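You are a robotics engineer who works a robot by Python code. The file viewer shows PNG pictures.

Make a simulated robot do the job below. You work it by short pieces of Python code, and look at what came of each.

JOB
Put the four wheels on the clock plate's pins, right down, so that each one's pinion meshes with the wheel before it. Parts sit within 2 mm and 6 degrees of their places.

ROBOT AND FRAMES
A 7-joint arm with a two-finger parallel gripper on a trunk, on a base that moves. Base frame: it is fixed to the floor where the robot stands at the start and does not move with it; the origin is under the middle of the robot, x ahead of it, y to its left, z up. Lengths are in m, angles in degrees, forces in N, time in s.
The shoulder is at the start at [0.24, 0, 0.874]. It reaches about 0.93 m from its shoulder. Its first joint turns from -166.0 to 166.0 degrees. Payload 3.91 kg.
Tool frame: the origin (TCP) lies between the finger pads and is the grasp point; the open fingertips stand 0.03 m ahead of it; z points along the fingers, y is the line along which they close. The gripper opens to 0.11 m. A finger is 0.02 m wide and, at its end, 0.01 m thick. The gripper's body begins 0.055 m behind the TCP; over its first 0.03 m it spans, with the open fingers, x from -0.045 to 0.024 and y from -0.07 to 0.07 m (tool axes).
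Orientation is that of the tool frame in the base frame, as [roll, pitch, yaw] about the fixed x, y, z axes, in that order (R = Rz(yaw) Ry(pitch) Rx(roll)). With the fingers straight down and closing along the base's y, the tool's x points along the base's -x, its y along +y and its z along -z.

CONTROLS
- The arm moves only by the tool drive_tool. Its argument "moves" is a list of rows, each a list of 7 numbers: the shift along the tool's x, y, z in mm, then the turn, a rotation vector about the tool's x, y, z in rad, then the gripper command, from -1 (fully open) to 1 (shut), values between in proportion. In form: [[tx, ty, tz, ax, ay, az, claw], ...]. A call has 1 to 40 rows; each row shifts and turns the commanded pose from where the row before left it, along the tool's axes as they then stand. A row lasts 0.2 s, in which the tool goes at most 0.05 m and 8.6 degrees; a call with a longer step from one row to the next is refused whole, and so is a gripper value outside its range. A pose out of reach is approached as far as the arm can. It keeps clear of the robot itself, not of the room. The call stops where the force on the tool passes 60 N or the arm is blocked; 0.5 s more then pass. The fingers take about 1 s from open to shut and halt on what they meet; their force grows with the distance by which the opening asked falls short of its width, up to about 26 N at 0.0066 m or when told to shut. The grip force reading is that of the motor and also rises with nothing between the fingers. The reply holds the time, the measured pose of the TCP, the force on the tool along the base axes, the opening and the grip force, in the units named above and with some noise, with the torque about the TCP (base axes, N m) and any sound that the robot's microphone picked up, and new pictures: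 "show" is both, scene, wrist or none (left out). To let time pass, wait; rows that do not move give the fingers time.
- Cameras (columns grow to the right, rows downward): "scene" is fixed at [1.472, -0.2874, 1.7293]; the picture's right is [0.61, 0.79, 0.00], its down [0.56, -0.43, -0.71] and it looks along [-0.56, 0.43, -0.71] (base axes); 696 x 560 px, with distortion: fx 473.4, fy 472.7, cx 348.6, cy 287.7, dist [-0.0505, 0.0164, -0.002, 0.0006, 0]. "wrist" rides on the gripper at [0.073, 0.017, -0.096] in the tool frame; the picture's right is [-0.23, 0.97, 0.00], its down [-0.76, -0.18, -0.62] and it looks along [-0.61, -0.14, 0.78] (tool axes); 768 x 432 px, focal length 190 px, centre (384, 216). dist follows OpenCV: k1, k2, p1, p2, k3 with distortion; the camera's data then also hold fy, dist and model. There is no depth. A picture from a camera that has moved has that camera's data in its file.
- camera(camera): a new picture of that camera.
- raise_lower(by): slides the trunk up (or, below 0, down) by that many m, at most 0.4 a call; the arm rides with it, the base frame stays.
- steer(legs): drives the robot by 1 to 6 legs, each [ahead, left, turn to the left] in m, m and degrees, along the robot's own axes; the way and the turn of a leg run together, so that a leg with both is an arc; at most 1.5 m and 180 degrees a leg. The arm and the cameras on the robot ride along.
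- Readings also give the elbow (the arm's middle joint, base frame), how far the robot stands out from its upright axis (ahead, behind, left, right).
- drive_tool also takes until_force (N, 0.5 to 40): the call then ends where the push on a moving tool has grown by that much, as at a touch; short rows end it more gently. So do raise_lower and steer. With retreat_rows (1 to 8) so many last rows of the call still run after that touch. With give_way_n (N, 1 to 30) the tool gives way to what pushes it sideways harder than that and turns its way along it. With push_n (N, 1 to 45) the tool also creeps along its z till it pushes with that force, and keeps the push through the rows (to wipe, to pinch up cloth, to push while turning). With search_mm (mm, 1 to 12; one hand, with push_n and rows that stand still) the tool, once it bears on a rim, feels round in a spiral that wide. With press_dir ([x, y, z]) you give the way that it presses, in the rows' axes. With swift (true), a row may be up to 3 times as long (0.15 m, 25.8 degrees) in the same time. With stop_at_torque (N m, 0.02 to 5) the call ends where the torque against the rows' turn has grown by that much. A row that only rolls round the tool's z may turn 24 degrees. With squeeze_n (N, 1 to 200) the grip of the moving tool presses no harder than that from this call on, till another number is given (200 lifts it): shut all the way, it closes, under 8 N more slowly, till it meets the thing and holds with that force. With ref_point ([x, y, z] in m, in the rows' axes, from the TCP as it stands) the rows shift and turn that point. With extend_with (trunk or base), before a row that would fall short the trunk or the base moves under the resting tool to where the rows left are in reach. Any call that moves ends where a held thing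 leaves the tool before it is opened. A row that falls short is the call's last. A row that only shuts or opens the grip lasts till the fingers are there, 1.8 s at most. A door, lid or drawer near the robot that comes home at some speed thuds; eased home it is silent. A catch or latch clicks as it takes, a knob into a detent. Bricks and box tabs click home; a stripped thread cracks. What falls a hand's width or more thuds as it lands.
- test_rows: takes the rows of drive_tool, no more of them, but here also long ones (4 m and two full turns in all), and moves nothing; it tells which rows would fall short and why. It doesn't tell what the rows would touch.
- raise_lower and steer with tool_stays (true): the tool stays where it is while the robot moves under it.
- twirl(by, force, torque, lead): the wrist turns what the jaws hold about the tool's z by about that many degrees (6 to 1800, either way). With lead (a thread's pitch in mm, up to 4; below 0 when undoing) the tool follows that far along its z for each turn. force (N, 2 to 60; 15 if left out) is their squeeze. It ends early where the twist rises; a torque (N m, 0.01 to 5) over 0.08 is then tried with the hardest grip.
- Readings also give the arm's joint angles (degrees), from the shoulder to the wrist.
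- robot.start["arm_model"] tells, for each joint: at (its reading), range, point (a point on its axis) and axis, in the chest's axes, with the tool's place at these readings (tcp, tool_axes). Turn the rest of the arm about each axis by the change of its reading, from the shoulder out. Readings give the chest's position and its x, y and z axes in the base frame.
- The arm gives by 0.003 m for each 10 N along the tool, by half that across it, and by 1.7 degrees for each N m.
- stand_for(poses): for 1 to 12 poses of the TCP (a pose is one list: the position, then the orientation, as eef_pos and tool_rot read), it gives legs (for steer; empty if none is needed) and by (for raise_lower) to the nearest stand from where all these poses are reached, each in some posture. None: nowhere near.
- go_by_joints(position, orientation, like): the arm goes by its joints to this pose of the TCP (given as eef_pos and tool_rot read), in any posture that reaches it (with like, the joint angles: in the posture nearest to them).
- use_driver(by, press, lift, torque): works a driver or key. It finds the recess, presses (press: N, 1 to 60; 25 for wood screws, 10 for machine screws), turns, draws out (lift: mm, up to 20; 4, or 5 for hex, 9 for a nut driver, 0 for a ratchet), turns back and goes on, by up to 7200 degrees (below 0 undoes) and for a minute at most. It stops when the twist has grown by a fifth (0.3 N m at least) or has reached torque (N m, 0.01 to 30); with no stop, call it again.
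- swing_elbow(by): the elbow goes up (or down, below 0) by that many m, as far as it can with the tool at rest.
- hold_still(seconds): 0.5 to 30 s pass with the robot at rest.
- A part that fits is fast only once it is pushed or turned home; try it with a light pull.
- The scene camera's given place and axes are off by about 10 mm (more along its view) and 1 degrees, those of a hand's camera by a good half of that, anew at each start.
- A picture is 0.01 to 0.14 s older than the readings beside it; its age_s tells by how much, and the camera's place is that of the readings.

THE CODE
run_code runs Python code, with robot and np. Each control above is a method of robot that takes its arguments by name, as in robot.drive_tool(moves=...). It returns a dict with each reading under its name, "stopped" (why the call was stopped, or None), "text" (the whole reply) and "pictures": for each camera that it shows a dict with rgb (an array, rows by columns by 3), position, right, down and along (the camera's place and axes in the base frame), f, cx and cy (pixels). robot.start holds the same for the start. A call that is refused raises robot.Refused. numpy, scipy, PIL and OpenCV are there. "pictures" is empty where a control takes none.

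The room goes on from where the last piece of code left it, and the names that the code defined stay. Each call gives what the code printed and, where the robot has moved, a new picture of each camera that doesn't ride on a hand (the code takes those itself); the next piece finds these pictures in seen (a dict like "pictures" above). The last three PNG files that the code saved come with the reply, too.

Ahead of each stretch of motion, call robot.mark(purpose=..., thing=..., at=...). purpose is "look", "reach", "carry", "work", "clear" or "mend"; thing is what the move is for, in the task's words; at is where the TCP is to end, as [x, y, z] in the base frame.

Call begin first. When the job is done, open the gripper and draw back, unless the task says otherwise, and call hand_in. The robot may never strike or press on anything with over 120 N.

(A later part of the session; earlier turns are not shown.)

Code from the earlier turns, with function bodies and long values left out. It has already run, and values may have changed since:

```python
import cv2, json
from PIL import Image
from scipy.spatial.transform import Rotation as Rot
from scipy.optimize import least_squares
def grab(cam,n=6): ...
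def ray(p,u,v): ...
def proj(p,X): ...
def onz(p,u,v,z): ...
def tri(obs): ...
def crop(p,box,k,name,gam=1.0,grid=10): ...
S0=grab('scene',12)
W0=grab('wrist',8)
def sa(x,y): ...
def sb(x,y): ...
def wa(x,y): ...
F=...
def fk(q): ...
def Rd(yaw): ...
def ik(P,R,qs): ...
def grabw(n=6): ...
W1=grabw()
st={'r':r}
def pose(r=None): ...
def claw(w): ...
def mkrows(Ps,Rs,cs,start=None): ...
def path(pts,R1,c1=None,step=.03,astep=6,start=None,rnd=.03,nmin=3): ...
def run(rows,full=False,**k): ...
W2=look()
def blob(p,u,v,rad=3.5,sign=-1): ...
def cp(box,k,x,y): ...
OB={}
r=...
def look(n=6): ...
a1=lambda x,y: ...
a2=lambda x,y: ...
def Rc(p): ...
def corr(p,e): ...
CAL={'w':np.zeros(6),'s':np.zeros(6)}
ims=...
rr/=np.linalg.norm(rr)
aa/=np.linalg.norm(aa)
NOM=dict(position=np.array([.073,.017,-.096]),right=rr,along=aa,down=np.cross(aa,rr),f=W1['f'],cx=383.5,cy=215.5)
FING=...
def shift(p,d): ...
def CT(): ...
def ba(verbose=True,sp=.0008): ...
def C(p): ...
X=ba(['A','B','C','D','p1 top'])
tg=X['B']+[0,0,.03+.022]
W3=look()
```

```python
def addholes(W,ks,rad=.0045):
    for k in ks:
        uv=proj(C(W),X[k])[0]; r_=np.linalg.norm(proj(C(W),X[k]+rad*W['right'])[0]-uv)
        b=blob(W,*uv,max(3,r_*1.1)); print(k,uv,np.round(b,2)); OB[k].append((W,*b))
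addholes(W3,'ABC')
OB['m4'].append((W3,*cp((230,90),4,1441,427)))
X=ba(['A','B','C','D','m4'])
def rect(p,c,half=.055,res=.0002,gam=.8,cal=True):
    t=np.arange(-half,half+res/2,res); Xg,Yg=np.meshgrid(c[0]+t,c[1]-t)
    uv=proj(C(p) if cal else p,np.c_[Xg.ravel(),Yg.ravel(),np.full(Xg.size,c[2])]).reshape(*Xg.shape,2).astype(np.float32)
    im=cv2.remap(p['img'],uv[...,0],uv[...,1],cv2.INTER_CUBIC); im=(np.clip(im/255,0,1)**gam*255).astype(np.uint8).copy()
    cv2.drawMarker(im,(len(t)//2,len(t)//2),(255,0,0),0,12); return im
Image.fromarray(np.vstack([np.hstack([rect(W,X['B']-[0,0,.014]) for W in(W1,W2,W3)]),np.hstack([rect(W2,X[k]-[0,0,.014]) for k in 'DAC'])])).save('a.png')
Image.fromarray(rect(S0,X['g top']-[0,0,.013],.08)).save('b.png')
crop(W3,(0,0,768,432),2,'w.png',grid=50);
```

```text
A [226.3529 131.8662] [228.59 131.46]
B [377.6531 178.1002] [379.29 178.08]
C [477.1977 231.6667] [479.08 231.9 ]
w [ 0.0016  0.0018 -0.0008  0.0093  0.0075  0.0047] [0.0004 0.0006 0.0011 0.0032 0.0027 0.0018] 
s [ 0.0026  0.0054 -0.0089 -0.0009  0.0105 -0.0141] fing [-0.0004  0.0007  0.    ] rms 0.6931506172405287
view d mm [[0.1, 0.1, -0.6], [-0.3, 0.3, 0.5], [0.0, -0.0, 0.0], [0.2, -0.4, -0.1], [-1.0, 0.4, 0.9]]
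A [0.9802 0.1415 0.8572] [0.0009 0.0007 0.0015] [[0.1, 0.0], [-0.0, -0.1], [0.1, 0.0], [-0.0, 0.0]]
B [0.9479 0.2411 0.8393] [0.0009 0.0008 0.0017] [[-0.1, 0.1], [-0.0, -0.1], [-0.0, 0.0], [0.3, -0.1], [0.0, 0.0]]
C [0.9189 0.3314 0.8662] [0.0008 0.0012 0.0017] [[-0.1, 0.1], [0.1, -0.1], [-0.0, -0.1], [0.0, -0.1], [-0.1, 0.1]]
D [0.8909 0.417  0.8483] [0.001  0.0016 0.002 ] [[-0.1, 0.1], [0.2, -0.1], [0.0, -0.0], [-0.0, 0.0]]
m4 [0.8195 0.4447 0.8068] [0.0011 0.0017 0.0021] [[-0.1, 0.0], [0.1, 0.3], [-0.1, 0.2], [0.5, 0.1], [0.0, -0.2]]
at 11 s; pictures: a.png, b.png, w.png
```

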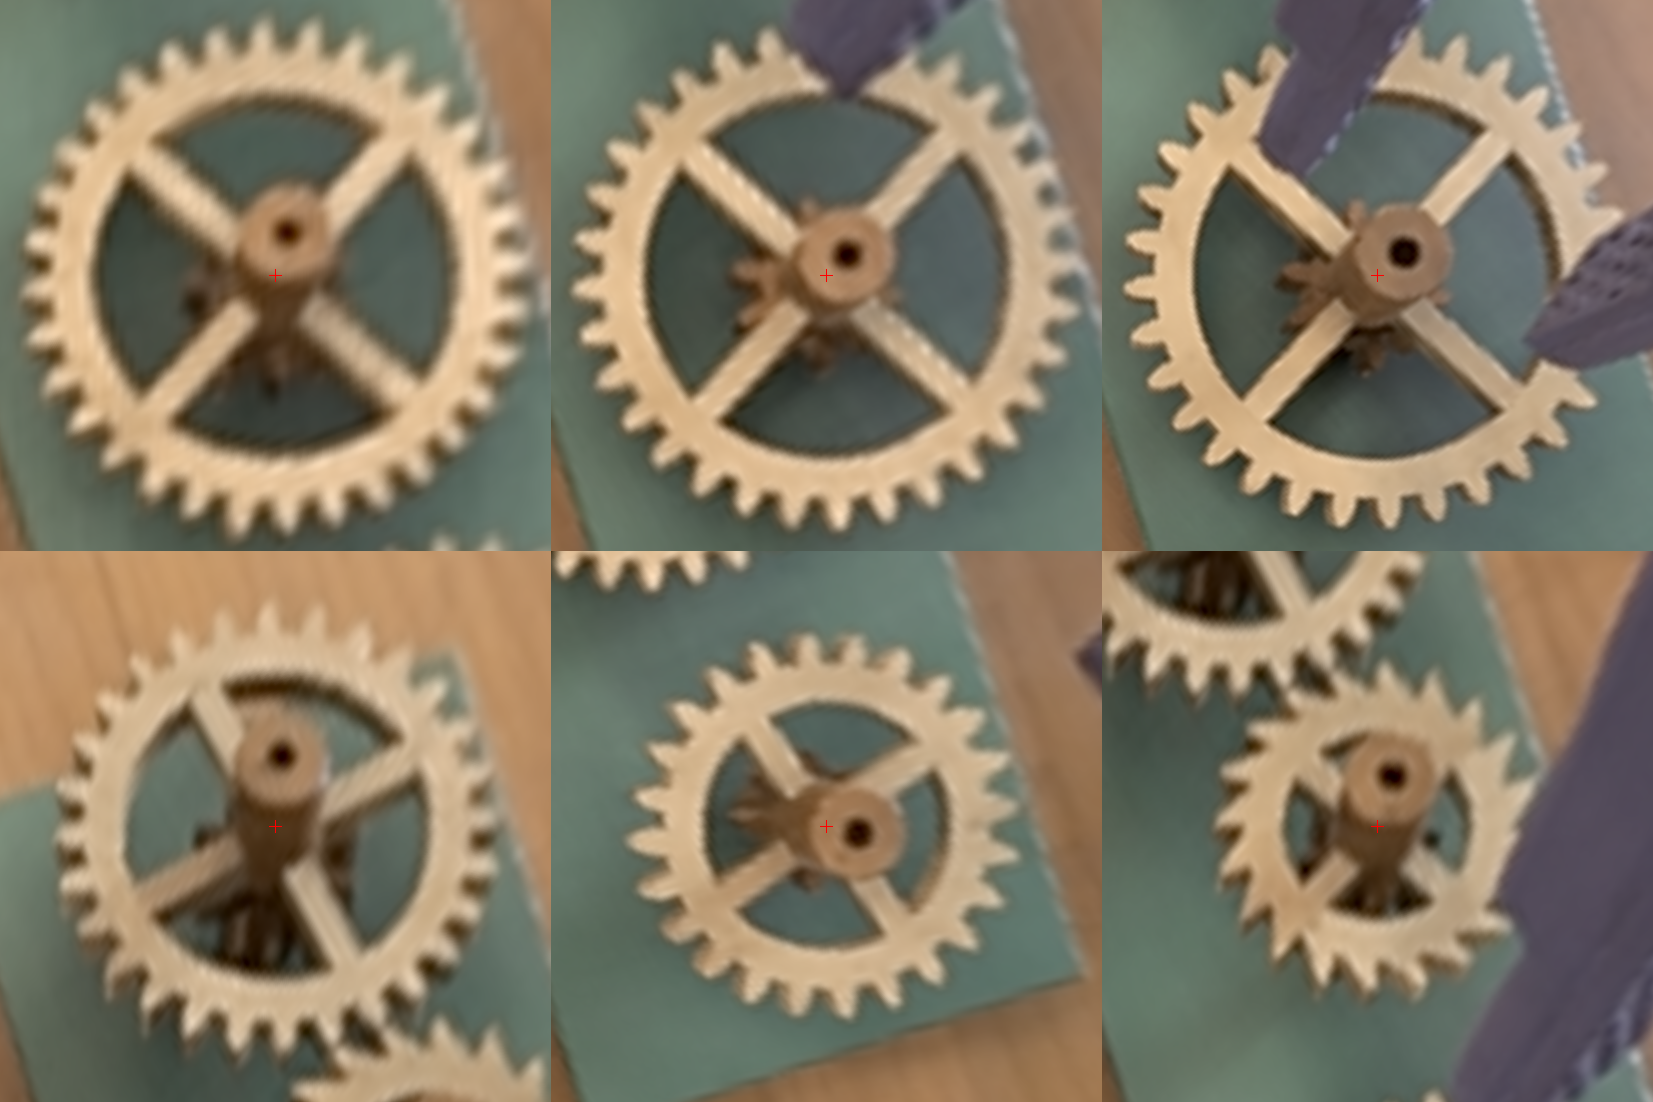

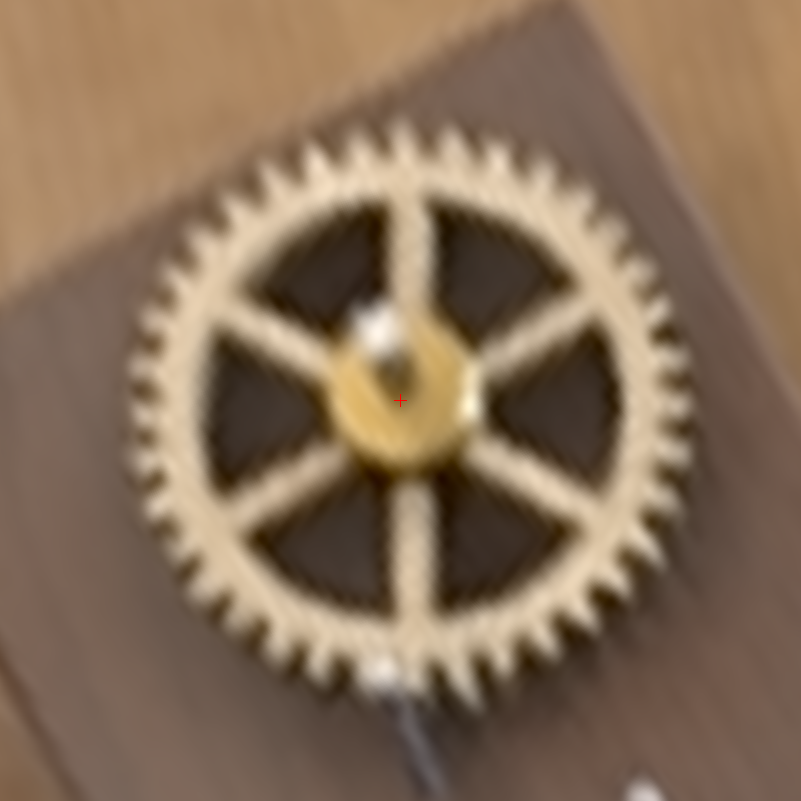

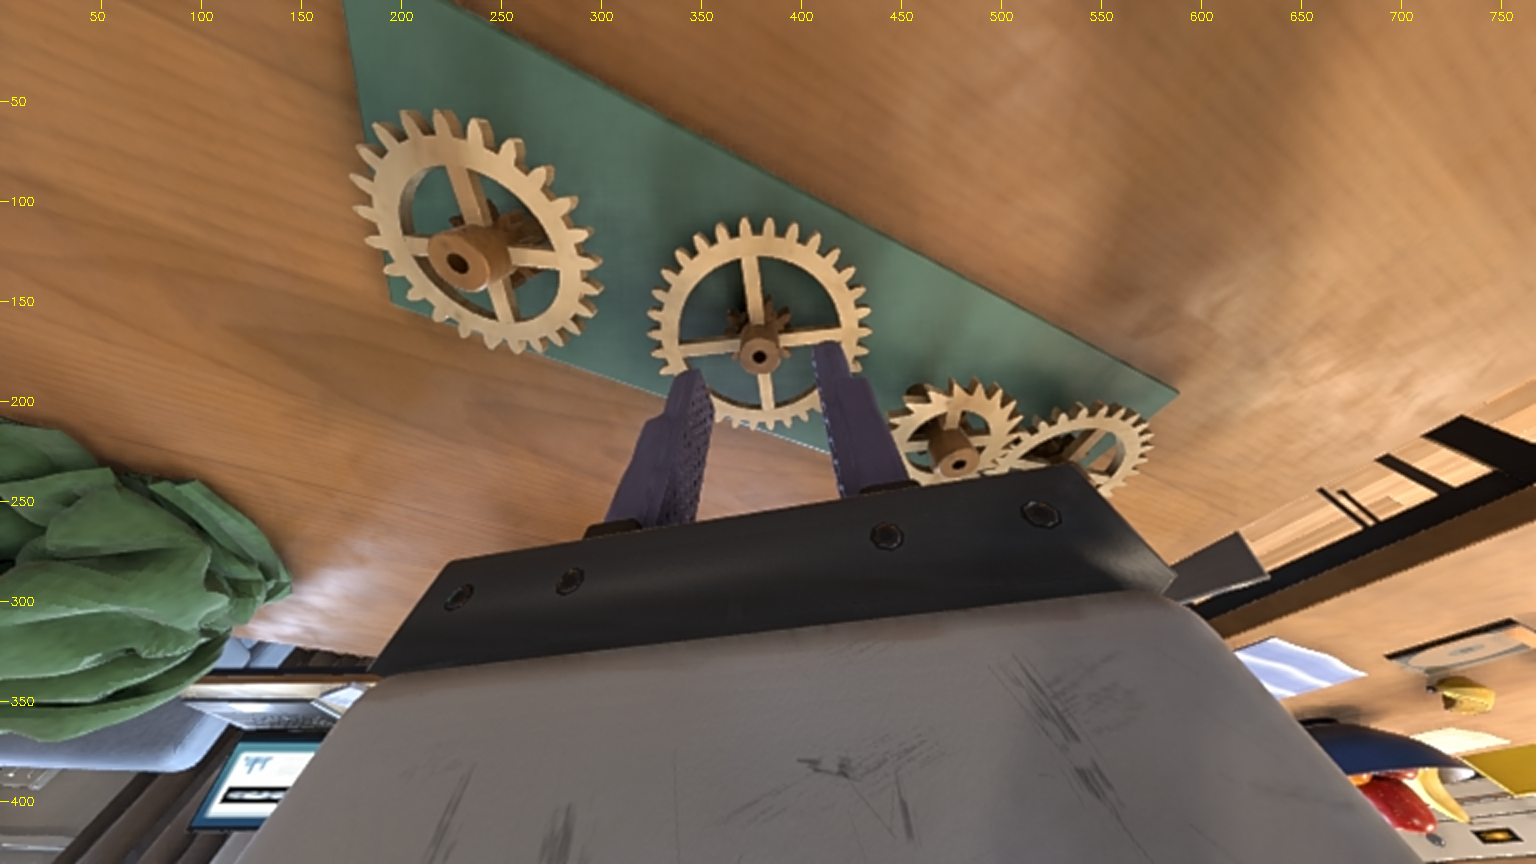

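```python
from scipy.ndimage import map_coordinates as mc, gaussian_filter1d as gf1
SPEC={'G':dict(N=36,ns=6,rin=.042,root=.0502),'B':dict(N=32,ns=4,rin=.0365,root=.0443),'D':dict(N=28,ns=4,rin=.0305,root=.0383),'A':dict(N=24,ns=4,rin=.0245,root=.0323),'C':dict(N=20,ns=4,rin=.0185,root=.0263)}
def gray(p): return p['img']@np.array([.6,.4,0],np.float32)
def harm(p,cam,c,r,Ns,R=np.eye(3),mask=None):
    a=np.radians(np.arange(0,360,.5)); uv=proj(cam,c+r*np.c_[np.cos(a),np.sin(a),0*a]@R.T); g=mc(gray(p),[uv[:,1],uv[:,0]],order=1)
    m=np.ones(len(a)) if mask is None else mc(mask.astype(float),[uv[:,1],uv[:,0]],order=0)
    g=g-(g*m).sum()/m.sum()
    return {N:(round(float(abs(z)),1),round(float(np.degrees(np.angle(z))/N),2)) for N in Ns for z in[(g*m*np.exp(1j*N*a)).sum()/m.sum()]}
for k in 'BDAC':
    s=SPEC[k]
    for W in(W1,W2): print(k,harm(W,C(W),X[k]-[0,0,.014],s['root']+.003,range(s['N']-2,s['N']+3)),harm(W,C(W),X[k]-[0,0,.014],s['rin']-.004,[4,8]))
gc=X['g top']+[.002,-.002,-.013]
print(harm(S0,C(S0),gc,.053,range(34,42)),harm(S0,C(S0),gc,.03,[6]))
Image.fromarray(np.vstack([np.hstack([rect(W,X['B']-[0,0,.02],.025,.0001,.6) for W in(W1,W2,W3)]),np.hstack([rect(W,X['A']-[0,0,.02],.025,.0001,.6) for W in (W1,W2,W3)])])).save('a.png')
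```

```text
B {30: (1.6, 1.01), 31: (1.9, -4.91), 32: (27.5, 2.99), 33: (2.7, -0.68), 34: (1.0, -4.28)} {4: (19.8, -42.36), 8: (17.6, 3.03)}
B {30: (1.4, 3.94), 31: (7.4, -4.65), 32: (29.0, 2.92), 33: (4.5, -0.31), 34: (1.0, 2.77)} {4: (16.5, -42.41), 8: (15.0, 2.79)}
D {26: (1.6, 2.87), 27: (5.4, 5.67), 28: (29.8, 2.24), 29: (5.1, -1.1), 30: (1.5, 5.26)} {4: (21.5, 29.59), 8: (18.0, -17.17)}
D {26: (1.2, 1.94), 27: (7.1, 6.55), 28: (23.2, 2.29), 29: (7.1, 0.05), 30: (1.0, -1.45)} {4: (16.3, 28.66), 8: (12.9, -17.55)}
A {22: (1.0, -4.52), 23: (2.6, -0.76), 24: (19.4, 6.1), 25: (2.0, 0.95), 26: (1.0, -0.07)} {4: (13.9, 34.63), 8: (10.8, -9.15)}
A {22: (1.8, -4.84), 23: (3.0, -5.32), 24: (26.3, 5.94), 25: (3.2, -3.45), 26: (2.3, 2.19)} {4: (19.2, 36.27), 8: (14.3, -9.15)}
C {18: (0.1, 0.34), 19: (2.0, -1.02), 20: (24.6, -4.98), 21: (3.6, 2.85), 22: (1.7, -3.4)} {4: (22.2, -43.64), 8: (12.4, 4.37)}
C {18: (1.8, 6.66), 19: (4.6, 3.83), 20: (23.0, -4.95), 21: (4.4, 4.2), 22: (2.0, 3.46)} {4: (15.9, -41.31), 8: (11.8, 3.13)}
{34: (3.0, 3.41), 35: (2.6, 2.17), 36: (18.6, 0.79), 37: (1.0, -2.47), 38: (1.0, -2.68), 39: (1.3, -3.29), 40: (1.4, 3.76), 41: (0.1, 4.12)} {6: (30.2, -29.17)}
at 11 s; pictures: a.png
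```

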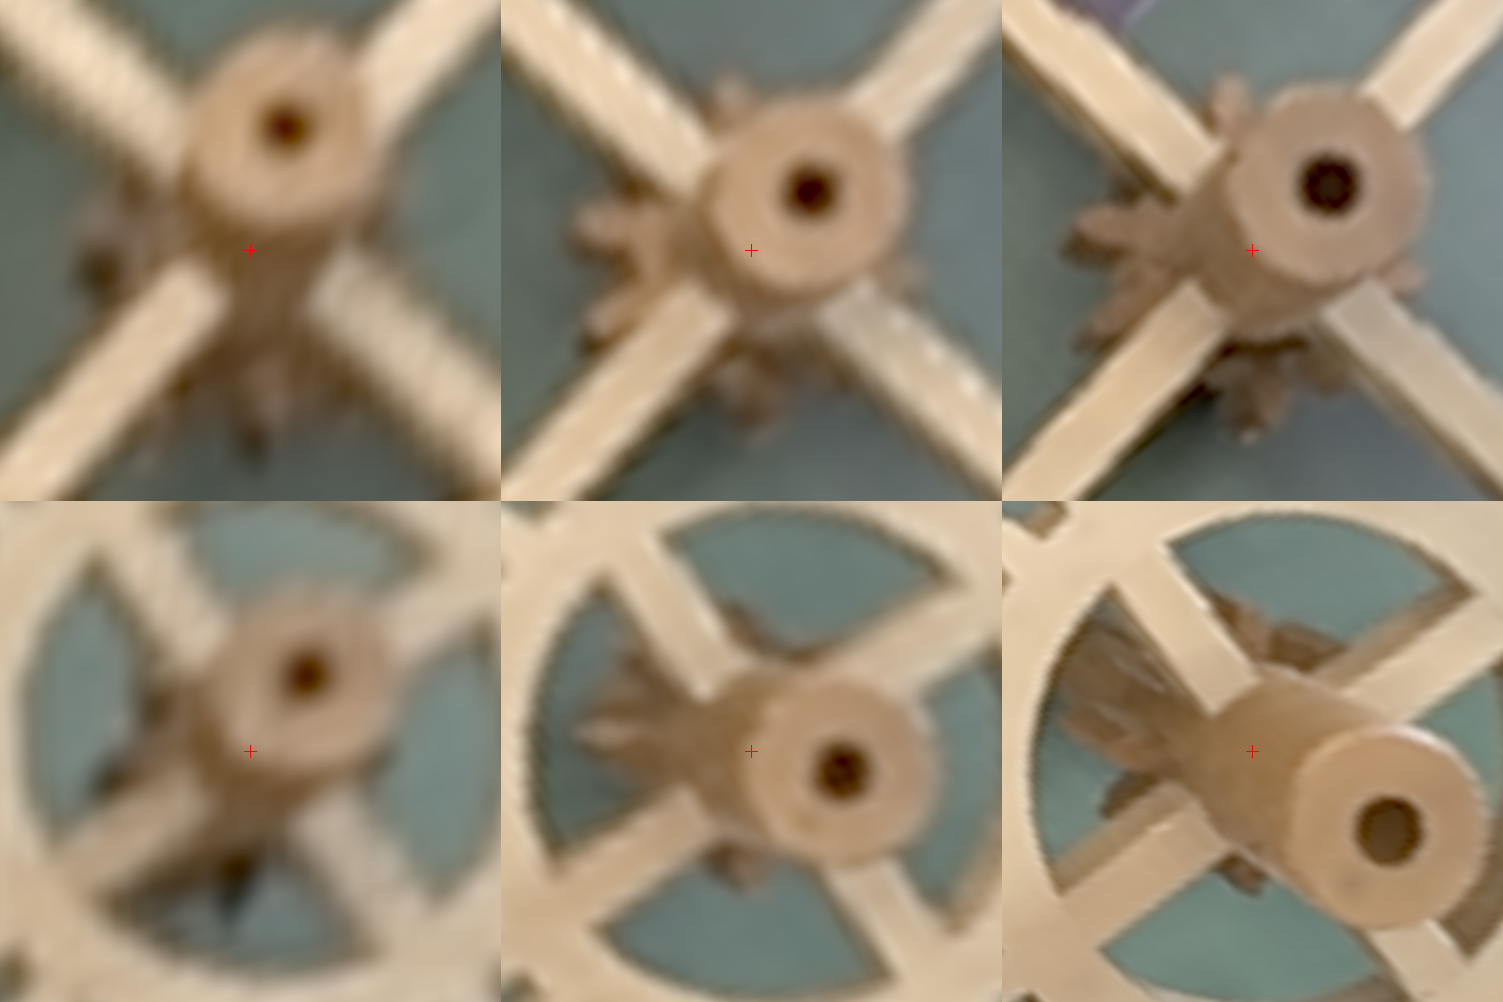

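```python
def toolpose(W):
    c=C(W);t=CT();R=Rc(c)@Rc(t).T;return c['position']-R@t['position'],R
p,R=toolpose(W3); print(p,W3['T'][0],R.T@(X['B']-p),Rot.from_matrix(R).as_euler('xyz',degrees=True))
tg=X['B']+[0,0,.018]
robot.mark(purpose='reach',thing='the largest wheel',at=tg.round(4).tolist())
rows=path([tg],Rd(235),claw(.026),step=.012,start=(p,R))
run(rows); W4=look(); addholes(W4,'AB')
t=CT(); d=ray(t,*OB['B'][-1][1:]); print('hub in tool',t['position']+d*(.018-t['position'][2])/d[2])
crop(W4,(280,100,520,270),6,'w.png',.8,grid=20);
```

```text
[0.947  0.241  0.8891] [0.9472 0.24   0.8893] [-0.0007 -0.0008  0.0498] [ 179.8359   -0.1223 -125.1275]
{'stopped': None, 'clock': 12.6, 'eef_pos': [0.9496, 0.2403, 0.8603], 'tool_rot': [-179.8, 0.4, -125.0], 'contact_force': [-0.1, 0.0, -0.4], 'moment': [0.03, 0.02, -0.01], 'width': 0.025, 'gripper_force': 0.1, 'joint angles': [-64.1, 97.7, 75.7, 136.7, 74.8, 93.9, 66.9]}
cam in tool [ 0.0728  0.0177 -0.0943]
A [192.2924 143.7356] [195.55 144.04]
B [381.4029 195.3547] [382.06 194.79]
hub in tool [0.0018 0.0021 0.018 ]
at 13 s; pictures: scene, w.png
```

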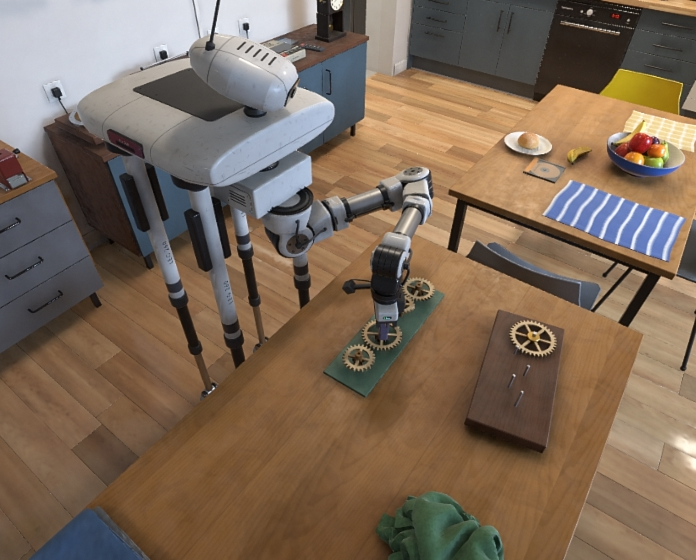

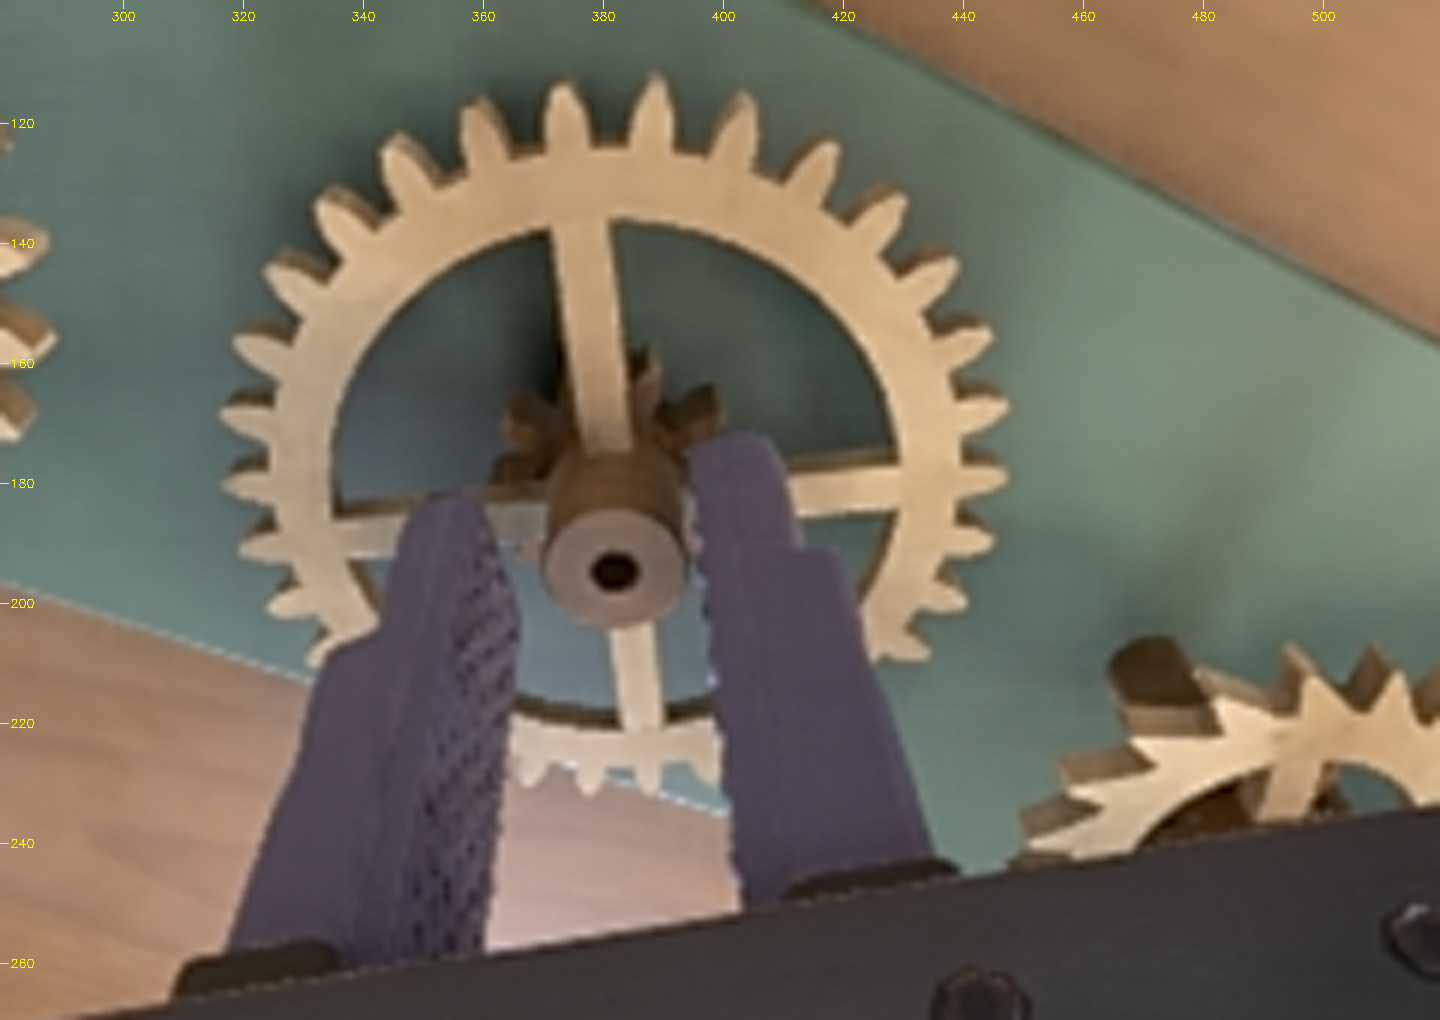

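```python
def fmask(w):
    m=np.ones((432,768),np.uint8); t=CT()
    for sy in(-1,1):
        for (z0,z1,t0,t1) in((.0305,.01,.011,.012),(.014,-.06,.017,.022)):
            P=[[sx*.0105,sy*(w/2+e*th),z] for sx in(-1,1) for z,th in((z0,t0),(z1,t1)) for e in(0,1)]
            cv2.fillConvexPoly(m,cv2.convexHull(proj(t,np.array(P)).round().astype(np.int32)),0)
    cv2.fillPoly(m,[np.array([[225,279],[537,229],[590,288],[720,432],[110,432],[184,334]],np.int32)],0)
    return cv2.erode(m,np.ones((5,5),np.uint8))
def wmodel(k,g=(0,0,0,0)):
    s=SPEC[k];N=s['N'];ns=s['ns'];P=[];Nn=[]
    e=lambda a:np.array([np.cos(a),np.sin(a),0]); et=lambda a:np.array([-np.sin(a),np.cos(a),0])
    for a in np.radians(np.arange(0,360,3)):
        if abs((a+np.pi/ns)%(2*np.pi/ns)-np.pi/ns)*s['rin']>.0055: P.append([*(e(a)*s['rin']),0]);Nn.append(-e(a))
    for i in range(N):
        a=2*np.pi*i/N
        if k!='C':
            P.append([*(e(a+np.pi/N)*s['root']),1]);Nn.append(e(a+np.pi/N))
            for dr,hw in((.002,.0021),(.0035,.0019)):
                for sg in(-1,1): P.append([*(e(a)*(s['root']+dr)+sg*hw*et(a)),2]);Nn.append(sg*et(a))
    for i in range(ns):
        a=2*np.pi*i/ns
        for r_ in np.arange(.02 if k in'GB' else .014,s['rin']-.0015,.0015):
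            for sg in(-1,1): P.append([*(e(a)*r_+sg*.0032*et(a)),3]);Nn.append(sg*et(a))
    P=np.array(P); return P[:,:3],np.array(Nn),P[:,3].astype(int)
def wR(x): return cv2.Rodrigues(np.array([x[4],x[5],0.]))[0]@cv2.Rodrigues(np.array([0,0,float(x[3])]))[0]
def wfit(k,views,c,ph,tilt=.02,freeg=False,hole=None,zsd=1,draw=None,its=5,q=False):
    # views: (picture, camera, mask); frame has z up; c = centre of the wheel's top face
    P,Nn,T=wmodel(k); g0=np.array(SPEC[k].get('g',np.zeros(4))); x=np.r_[c,np.radians(ph),0,0,g0]
    for it in range(its):
        D=[];rng=[3,2.5,1.5,1.2,1.2,1.2,1.2][it]
        for W,cam,mask in views:
            G=gray(W);R=wR(x);Q=(P+Nn*x[6:][T][:,None])@R.T+x[:3];uv=proj(cam,Q)
            tg=proj(cam,Q+1e-4*np.cross([0,0,1],Nn)@R.T)-uv;nn=np.c_[tg[:,1],-tg[:,0]];nn/=np.linalg.norm(nn,axis=1)[:,None]
            nn*=np.sign(((proj(cam,Q+1e-4*Nn@R.T)-uv)*nn).sum(1))[:,None]
            t=np.arange(-rng-1,rng+1.01,.1);S=uv[:,None]+nn[:,None]*t[None,:,None]
            pr=mc(G,[S[...,1],S[...,0]],order=3);gr=-gf1(pr,3,axis=1,order=1)*10;gr[:,np.abs(t)>rng]=-1
            j=gr.argmax(1);ok=(gr.max(1)>12)&(np.abs(t[j])<rng-.15)&(uv[:,0]>3)&(uv[:,1]>3)
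            if mask is not None: ok&=mc(mask,[uv[:,1],uv[:,0]],order=0)>0
            hb=x[:3]+np.linspace(0,.014,4)[:,None]*R[:,2]; dd=Q-cam['position'];dd/=np.linalg.norm(dd,axis=1)[:,None]
            ok&=np.min([np.linalg.norm(np.cross(h-cam['position'],dd),axis=1) for h in hb],0)>.0105
            D.append((cam,ok,(uv+nn*t[j][:,None])[ok],nn[ok]))
        def f(x):
            R=wR(x);Q=(P+Nn*x[6:][T][:,None])@R.T+x[:3]
            res=[((proj(cam,Q[ok])-E)*nn).sum(1)/.3 for cam,ok,E,nn in D]+[x[4:6]/tilt,(x[6:]-g0)/(.001 if freeg else .00002),[(x[2]-c[2])/zsd]]
            if hole is not None: res.append((proj(views[0][1],x[:3]+HUB*R[:,2])[0]-hole)/.05)
            return np.concatenate(res)
        s=least_squares(f,x,x_scale=.001,loss='cauchy',f_scale=1.5);x=s.x
    if not q: print(k,'c',x[:3],'phase %.2f tilt'%np.degrees(x[3]),np.degrees(x[4:6]).round(2),'g mm',(x[6:]*1000).round(2),'n',[int(d[1].sum()) for d in D],'med px %.2f'%(.3*np.median(abs(s.fun))))
    if draw:
        E=D[-1][2];box=(max(0,int(E[:,0].min())-15),max(0,int(E[:,1].min())-15),int(E[:,0].max())+15,int(E[:,1].max())+15);im=crop(views[-1][0],box,7,None)
        for e in E: cv2.circle(im,(int((e[0]-box[0]+.5)*7),int((e[1]-box[1]+.5)*7)),2,(255,0,0),-1)
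        Image.fromarray(im).save(draw)
    return x
HUB=.014
W1['w']=.11;W2['w']=.0612
X=ba(['A','B','C','D'])
V=lambda W:(W,C(W),None if 'dist' in W else fmask(W['w']))
PH={'B':47.9,'D':28,'A':36,'C':48}
x=wfit('B',[V(W) for W in(W1,W2,W3,W4)],X['B']-[0,0,.014],47.9,tilt=.001,freeg=True,draw='w.png'); SPEC['B']['g']=x[6:]
for W in(W2,W3,W4): wfit('B',[V(W)],x[:3],47.9)
p,R=toolpose(W4); print(p,R.T@(X['B']-p),Rot.from_matrix(R).as_euler('xyz',degrees=True))
```

```text
w [ 0.0016  0.0018 -0.0008  0.0094  0.0073  0.0046] [0.0004 0.0005 0.0011 0.0029 0.0025 0.0018] 
s [ 0.0032  0.0057 -0.0103 -0.0009  0.0101 -0.0141] fing [-0.0004  0.0007  0.    ] rms 0.6828746447383454
view d mm [[0.1, 0.0, -0.5], [-0.3, 0.5, 0.3], [0.0, -0.0, 0.0], [0.3, -0.1, -0.5], [-0.0, -0.4, 0.6], [-1.3, 0.3, 0.7]]
A [0.9804 0.1417 0.8565] [0.0008 0.0006 0.0014] [[0.1, 0.1], [-0.0, -0.1], [0.1, 0.0], [0.0, 0.1], [-0.0, -0.1]]
B [0.948  0.2415 0.8384] [0.0007 0.0007 0.0015] [[-0.1, 0.1], [-0.0, -0.1], [-0.0, 0.0], [0.2, -0.1], [0.0, -0.0], [0.0, 0.1]]
C [0.9189 0.3318 0.8655] [0.0007 0.0011 0.0016] [[-0.0, 0.1], [0.1, -0.1], [-0.0, -0.1], [0.0, -0.1], [-0.1, 0.1]]
D [0.8909 0.4175 0.8476] [0.0008 0.0016 0.0019] [[-0.1, 0.1], [0.1, -0.1], [0.0, -0.0], [0.0, -0.0]]
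B c [0.9481 0.2416 0.8242] phase 48.00 tilt [ 0.01 -0.01] g mm [-0.61  0.4   0.15  0.03] n [339, 309, 256, 208] med px 0.10
B c [0.9485 0.2419 0.8233] phase 47.93 tilt [ 0.31 -0.16] g mm [-0.6   0.41  0.17  0.04] n [309] med px 0.10
B c [0.9481 0.2416 0.8241] phase 48.00 tilt [0.09 0.07] g mm [-0.62  0.4   0.15  0.  ] n [257] med px 0.10
B c [0.948  0.2414 0.8245] phase 48.05 tilt [0.01 0.01] g mm [-0.64  0.39  0.13  0.02] n [208] med px 0.10
[0.9492 0.2404 0.8592] [-0.      0.0017  0.0208] [-179.7301    0.3882 -125.0165]
at 13 s; pictures: w.png
```

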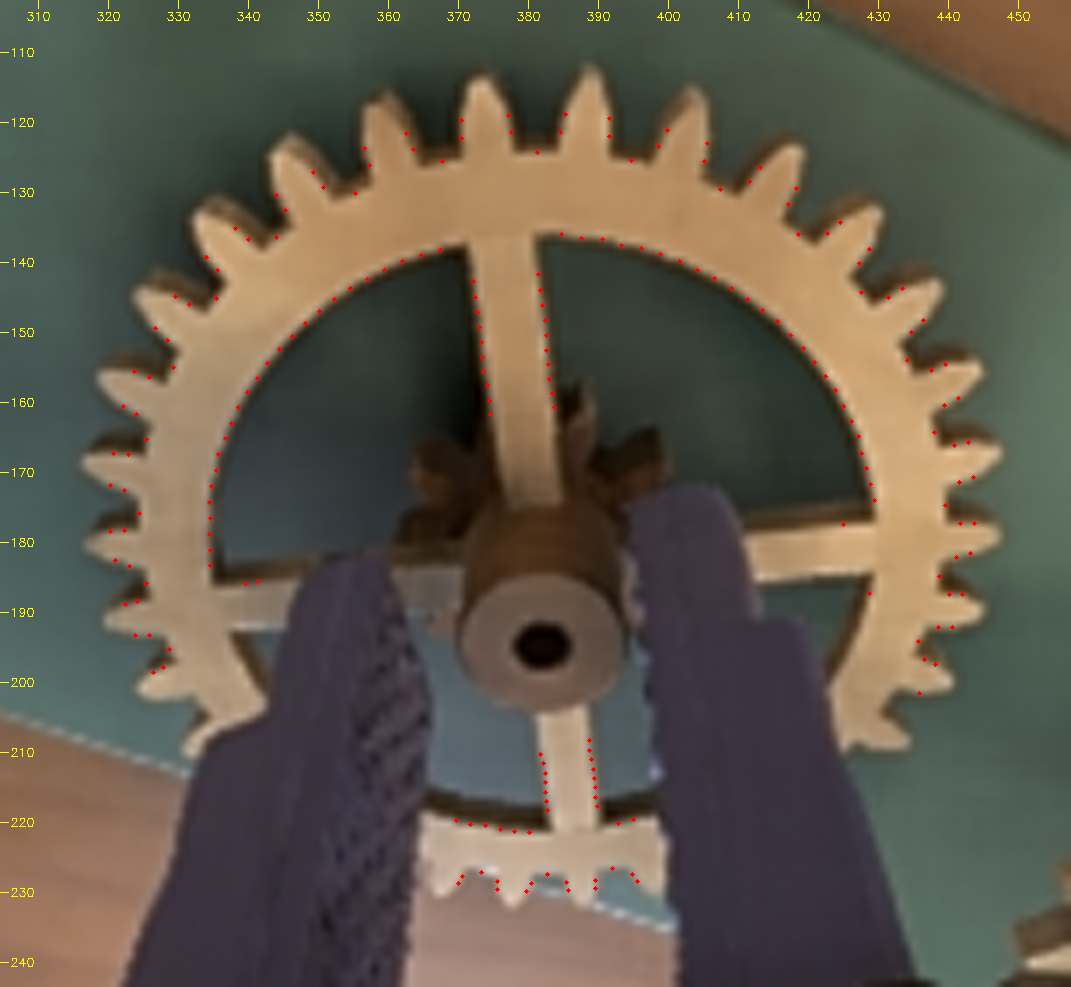

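```python
tg=X['B']+[0,0,.018]
robot.mark(purpose='reach',thing='the largest wheel',at=tg.round(4).tolist())
rows=path([tg],Rd(235),None,start=(p,R),nmin=2)+[[0,0,0,0,0,0,1.]]
run(rows,True); W5=look()
FL=np.diag([1.,-1,-1])
def camT():
    t=dict(CT())
    for k in('position','right','down','along'): t[k]=FL@t[k]
    return t
def held(k,W,ph,draw=None,c=(0,0,-.032)):
    cam=camT(); x=wfit(k,[(W,cam,fmask(W['w']))],np.array(c),ph,q=True)
    h=blob(W,*proj(cam,x[:3]+HUB*wR(x)[:,2])[0],7)
    x=wfit(k,[(W,cam,fmask(W['w']))],x[:3],np.degrees(x[3]),draw=draw)
    print('  hole',np.round(h,2),'model',proj(cam,x[:3]+HUB*wR(x)[:,2])[0]); return x
h=held('B',W5,48-235+180)
robot.mark(purpose='carry',thing='the largest wheel',at=(tg+[0,0,.04]).round(4).tolist())
run([[0,0,-d,0,0,0,1.] for d in(3,7,10,12,8)],True); W6=look(); h=held('B',W6,np.degrees(h[3]))
crop(W6,(280,80,520,250),6,'w.png',.8,grid=20);
```

```text
clock: 14.0
eef_pos: [0.9478, 0.2418, 0.8559]
tool_rot: [179.6, 0.0, -124.9]
contact_force: [-0.5, 0.3, -0.7]
moment: [0.02, -0.01, -0.01]
width: 0.0171
gripper_force: 26.2
joint angles: [-64.2, 97.5, 76.3, 136.7, 74.8, 94.0, 67.0]
elbow: [0.7297, 0.5276, 1.0279]
joints allow a turn about the tool's z of: [100.0, -170.0]
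trunk travel left (down, up): [-0.489, 0.194]
robot x, y, heading: [0.4023, 0.1162, 15.9]
stands out: [0.612, 0.34, 0.367, 0.34]
chest position: [0.5373, 0.1556, 0.9734]
chest axes: [[0.962, 0.2731, 0.0], [-0.2731, 0.962, 0.0], [0.0, 0.0, 1.0]]
cam in tool [ 0.0736  0.0167 -0.0963]
B c [-0.0007  0.0001 -0.0312] phase -6.87 tilt [0.2  0.12] g mm [-0.64  0.39  0.13  0.02] n [213] med px 0.10
  hole [379.81 198.79] model [379.9268 198.7897]
clock: 15.4
eef_pos: [0.9478, 0.2405, 0.894]
tool_rot: [179.7, -0.1, -125.1]
contact_force: [0.5, -0.5, 0.3]
moment: [-0.01, -0.01, 0.01]
width: 0.0171
gripper_force: 25.8
joint angles: [-63.8, 100.0, 70.5, 134.5, 69.0, 96.6, 67.3]
elbow: [0.7337, 0.5238, 1.0497]
joints allow a turn about the tool's z of: [110.0, -110.0]
trunk travel left (down, up): [-0.489, 0.194]
robot x, y, heading: [0.4023, 0.1162, 15.9]
stands out: [0.611, 0.34, 0.363, 0.34]
chest position: [0.5373, 0.1556, 0.9734]
chest axes: [[0.962, 0.2731, 0.0], [-0.2731, 0.962, 0.0], [0.0, 0.0, 1.0]]
cam in tool [ 0.0739  0.0163 -0.0969]
B c [-0.0009  0.0002 -0.0315] phase -6.87 tilt [0.24 0.22] g mm [-0.8  0.4  0.1 -0.1] n [211] med px 0.10
  hole [379.79 198.8 ] model [379.9604 198.7395]
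at 15 s; pictures: scene, w.png
```

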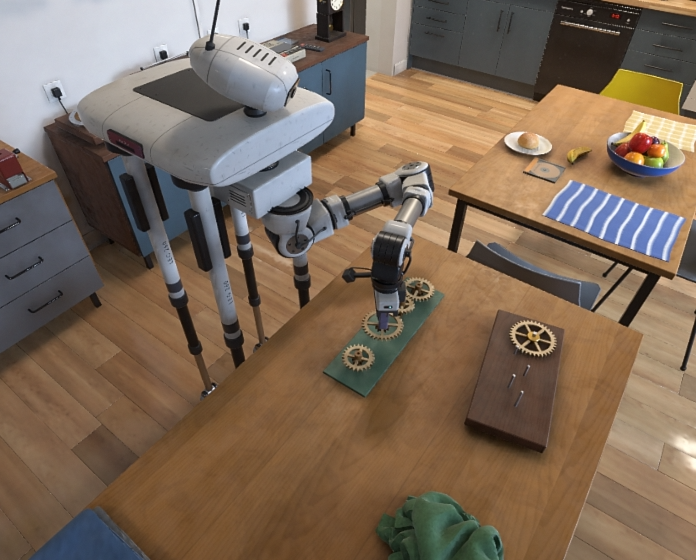

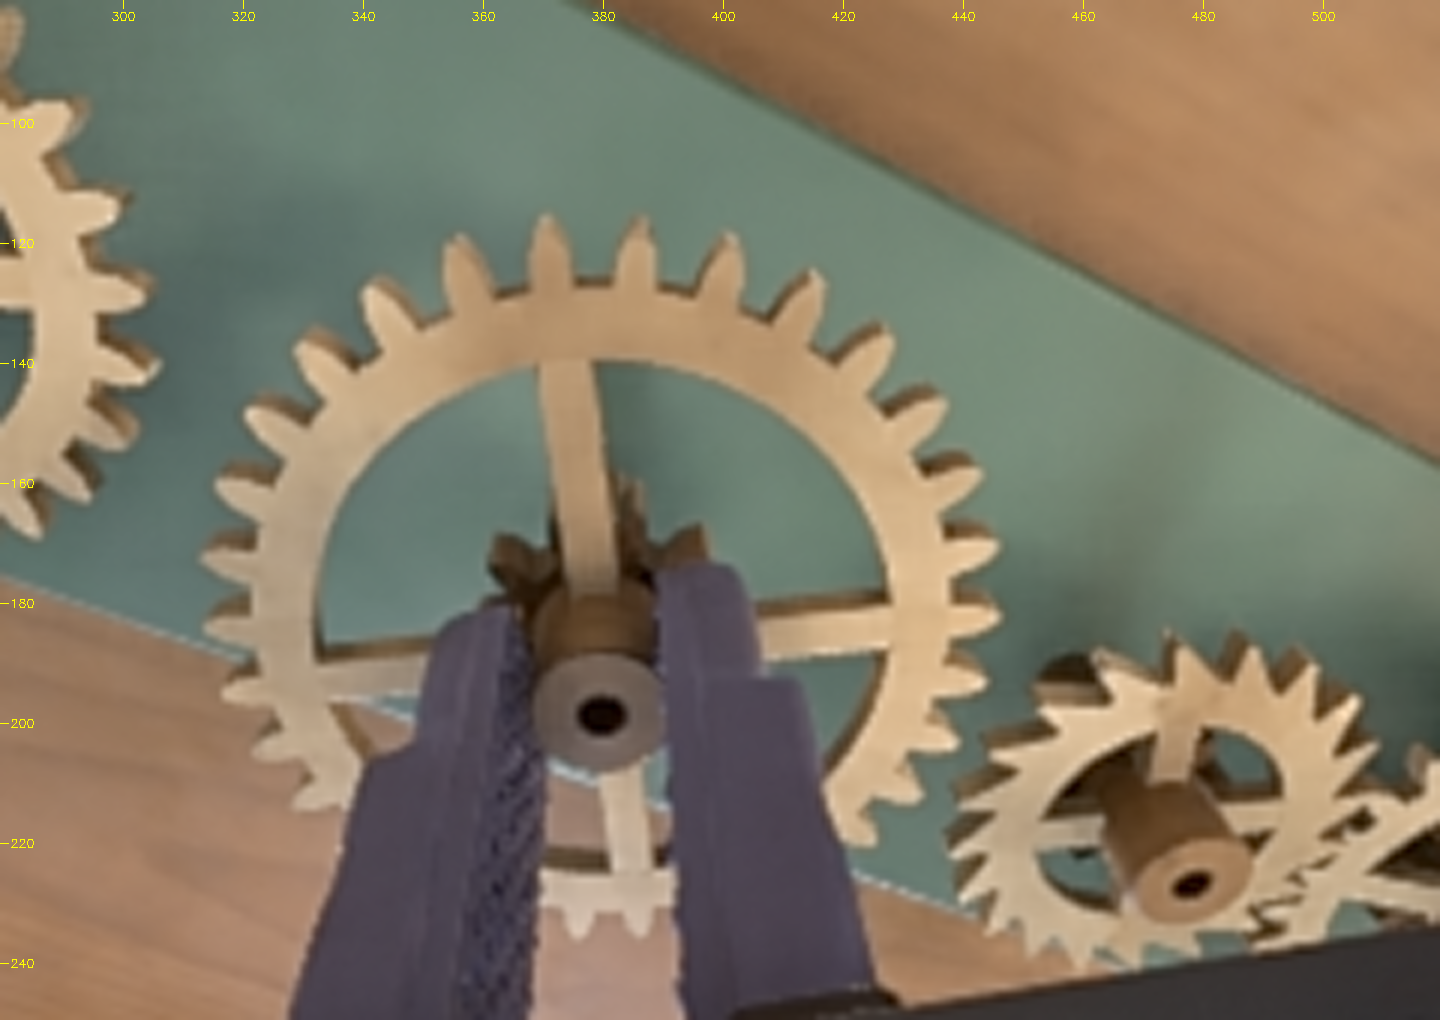

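```python
hB=held('B',W5,-6.9)
X['p4 foot']=onz(C(S0),*sb(544,957),X['p3 foot'][2]); X['p4 top']=onz(C(S0),*sb(604,828),X['p3 top'][2]+.009); OB['p4 top']=[(S0,*sb(604,828))];OB['p4 foot']=[(S0,*sb(544,957))]
for k in X:
    if k[0] in'pg':print(k,X[k])
def thru(tcp,yaw,h,Q):
    t=camT();q=FL@Rd(yaw).T@(Q-tcp);d=q-t['position'];e=t['position']+d*(h[2]-t['position'][2])/d[2]-h[:3]
    return (wR(h).T@e*1000).round(0)[:2]
for tcp in([1.12,.40,.965],[1.13,.42,.965],[1.15,.44,.96],[1.165,.448,.955],[1.17,.452,.95]):
    print(tcp,[thru(np.array(tcp),235,hB,X[k]) for k in('p1 top','p1 foot','p2 top','g top')])
tg=[1.15,.44,.96]
robot.mark(purpose='carry',thing='the largest wheel',at=tg)
rows=path([[.97,.255,.955],tg],Rd(235),rnd=.05); print(robot.test_rows(moves=rows)['text'])
run(rows); W7=look(); held('B',W7,-6.9)
crop(W7,(200,60,520,270),5,'w.png',.8,grid=20);
```

```text
B c [-0.0007  0.0001 -0.0312] phase -6.87 tilt [0.2  0.12] g mm [-0.64  0.39  0.12  0.02] n [213] med px 0.10
  hole [379.81 198.79] model [379.9263 198.7873]
pl1 [1.073  0.5343 0.8312]
pl4 [1.2387 0.2317 0.8335]
pl2 [1.2186 0.6169 0.8298]
p1 foot [1.1926 0.4504 0.8334]
p1 top [1.1909 0.4497 0.8622]
p2 foot [1.2453 0.4183 0.833 ]
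p2 top [1.2451 0.4177 0.87  ]
p3 foot [1.2447 0.3632 0.8337]
p3 top [1.2439 0.3642 0.8796]
g top [1.1895 0.5185 0.8584]
p4 foot [1.2851 0.3365 0.8337]
p4 top [1.2837 0.337  0.8886]
[1.12, 0.4, 0.965] [array([-27.,   9.]), array([-15.,   7.]), array([-40.,  51.]), array([-57., -21.])]
[1.13, 0.42, 0.965] [array([-13.,  13.]), array([-3., 11.]), array([-25.,  55.]), array([-44., -17.])]
[1.15, 0.44, 0.96] [array([ 3., 13.]), array([11., 10.]), array([-9., 56.]), array([-28., -18.])]
[1.165, 0.448, 0.955] [array([12.,  9.]), array([19.,  7.]), array([ 0., 54.]), array([-20., -22.])]
[1.17, 0.452, 0.95] [array([15.,  9.]), array([22.,  7.]), array([ 3., 55.]), array([-18., -23.])]
every row is in reach
{'stopped': None, 'clock': 18.7, 'eef_pos': [1.1504, 0.4393, 0.9626], 'tool_rot': [-179.8, 0.0, -125.1], 'contact_force': [0.1, 0.5, 0.4], 'moment': [0.02, -0.05, 0.0], 'width': 0.0171, 'gripper_force': 26.2, 'joint angles': [-50.7, 105.1, 78.8, 76.7, 77.5, 103.8, 111.9]}
cam in tool [ 0.0722  0.0174 -0.0948]
B c [-0.001   0.0002 -0.0315] phase -6.85 tilt [0.22 0.29] g mm [-0.79  0.4   0.13  0.01] n [203] med px 0.10
  hole [379.85 198.79] model [379.96   198.7761]
at 19 s; pictures: scene, w.png
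```

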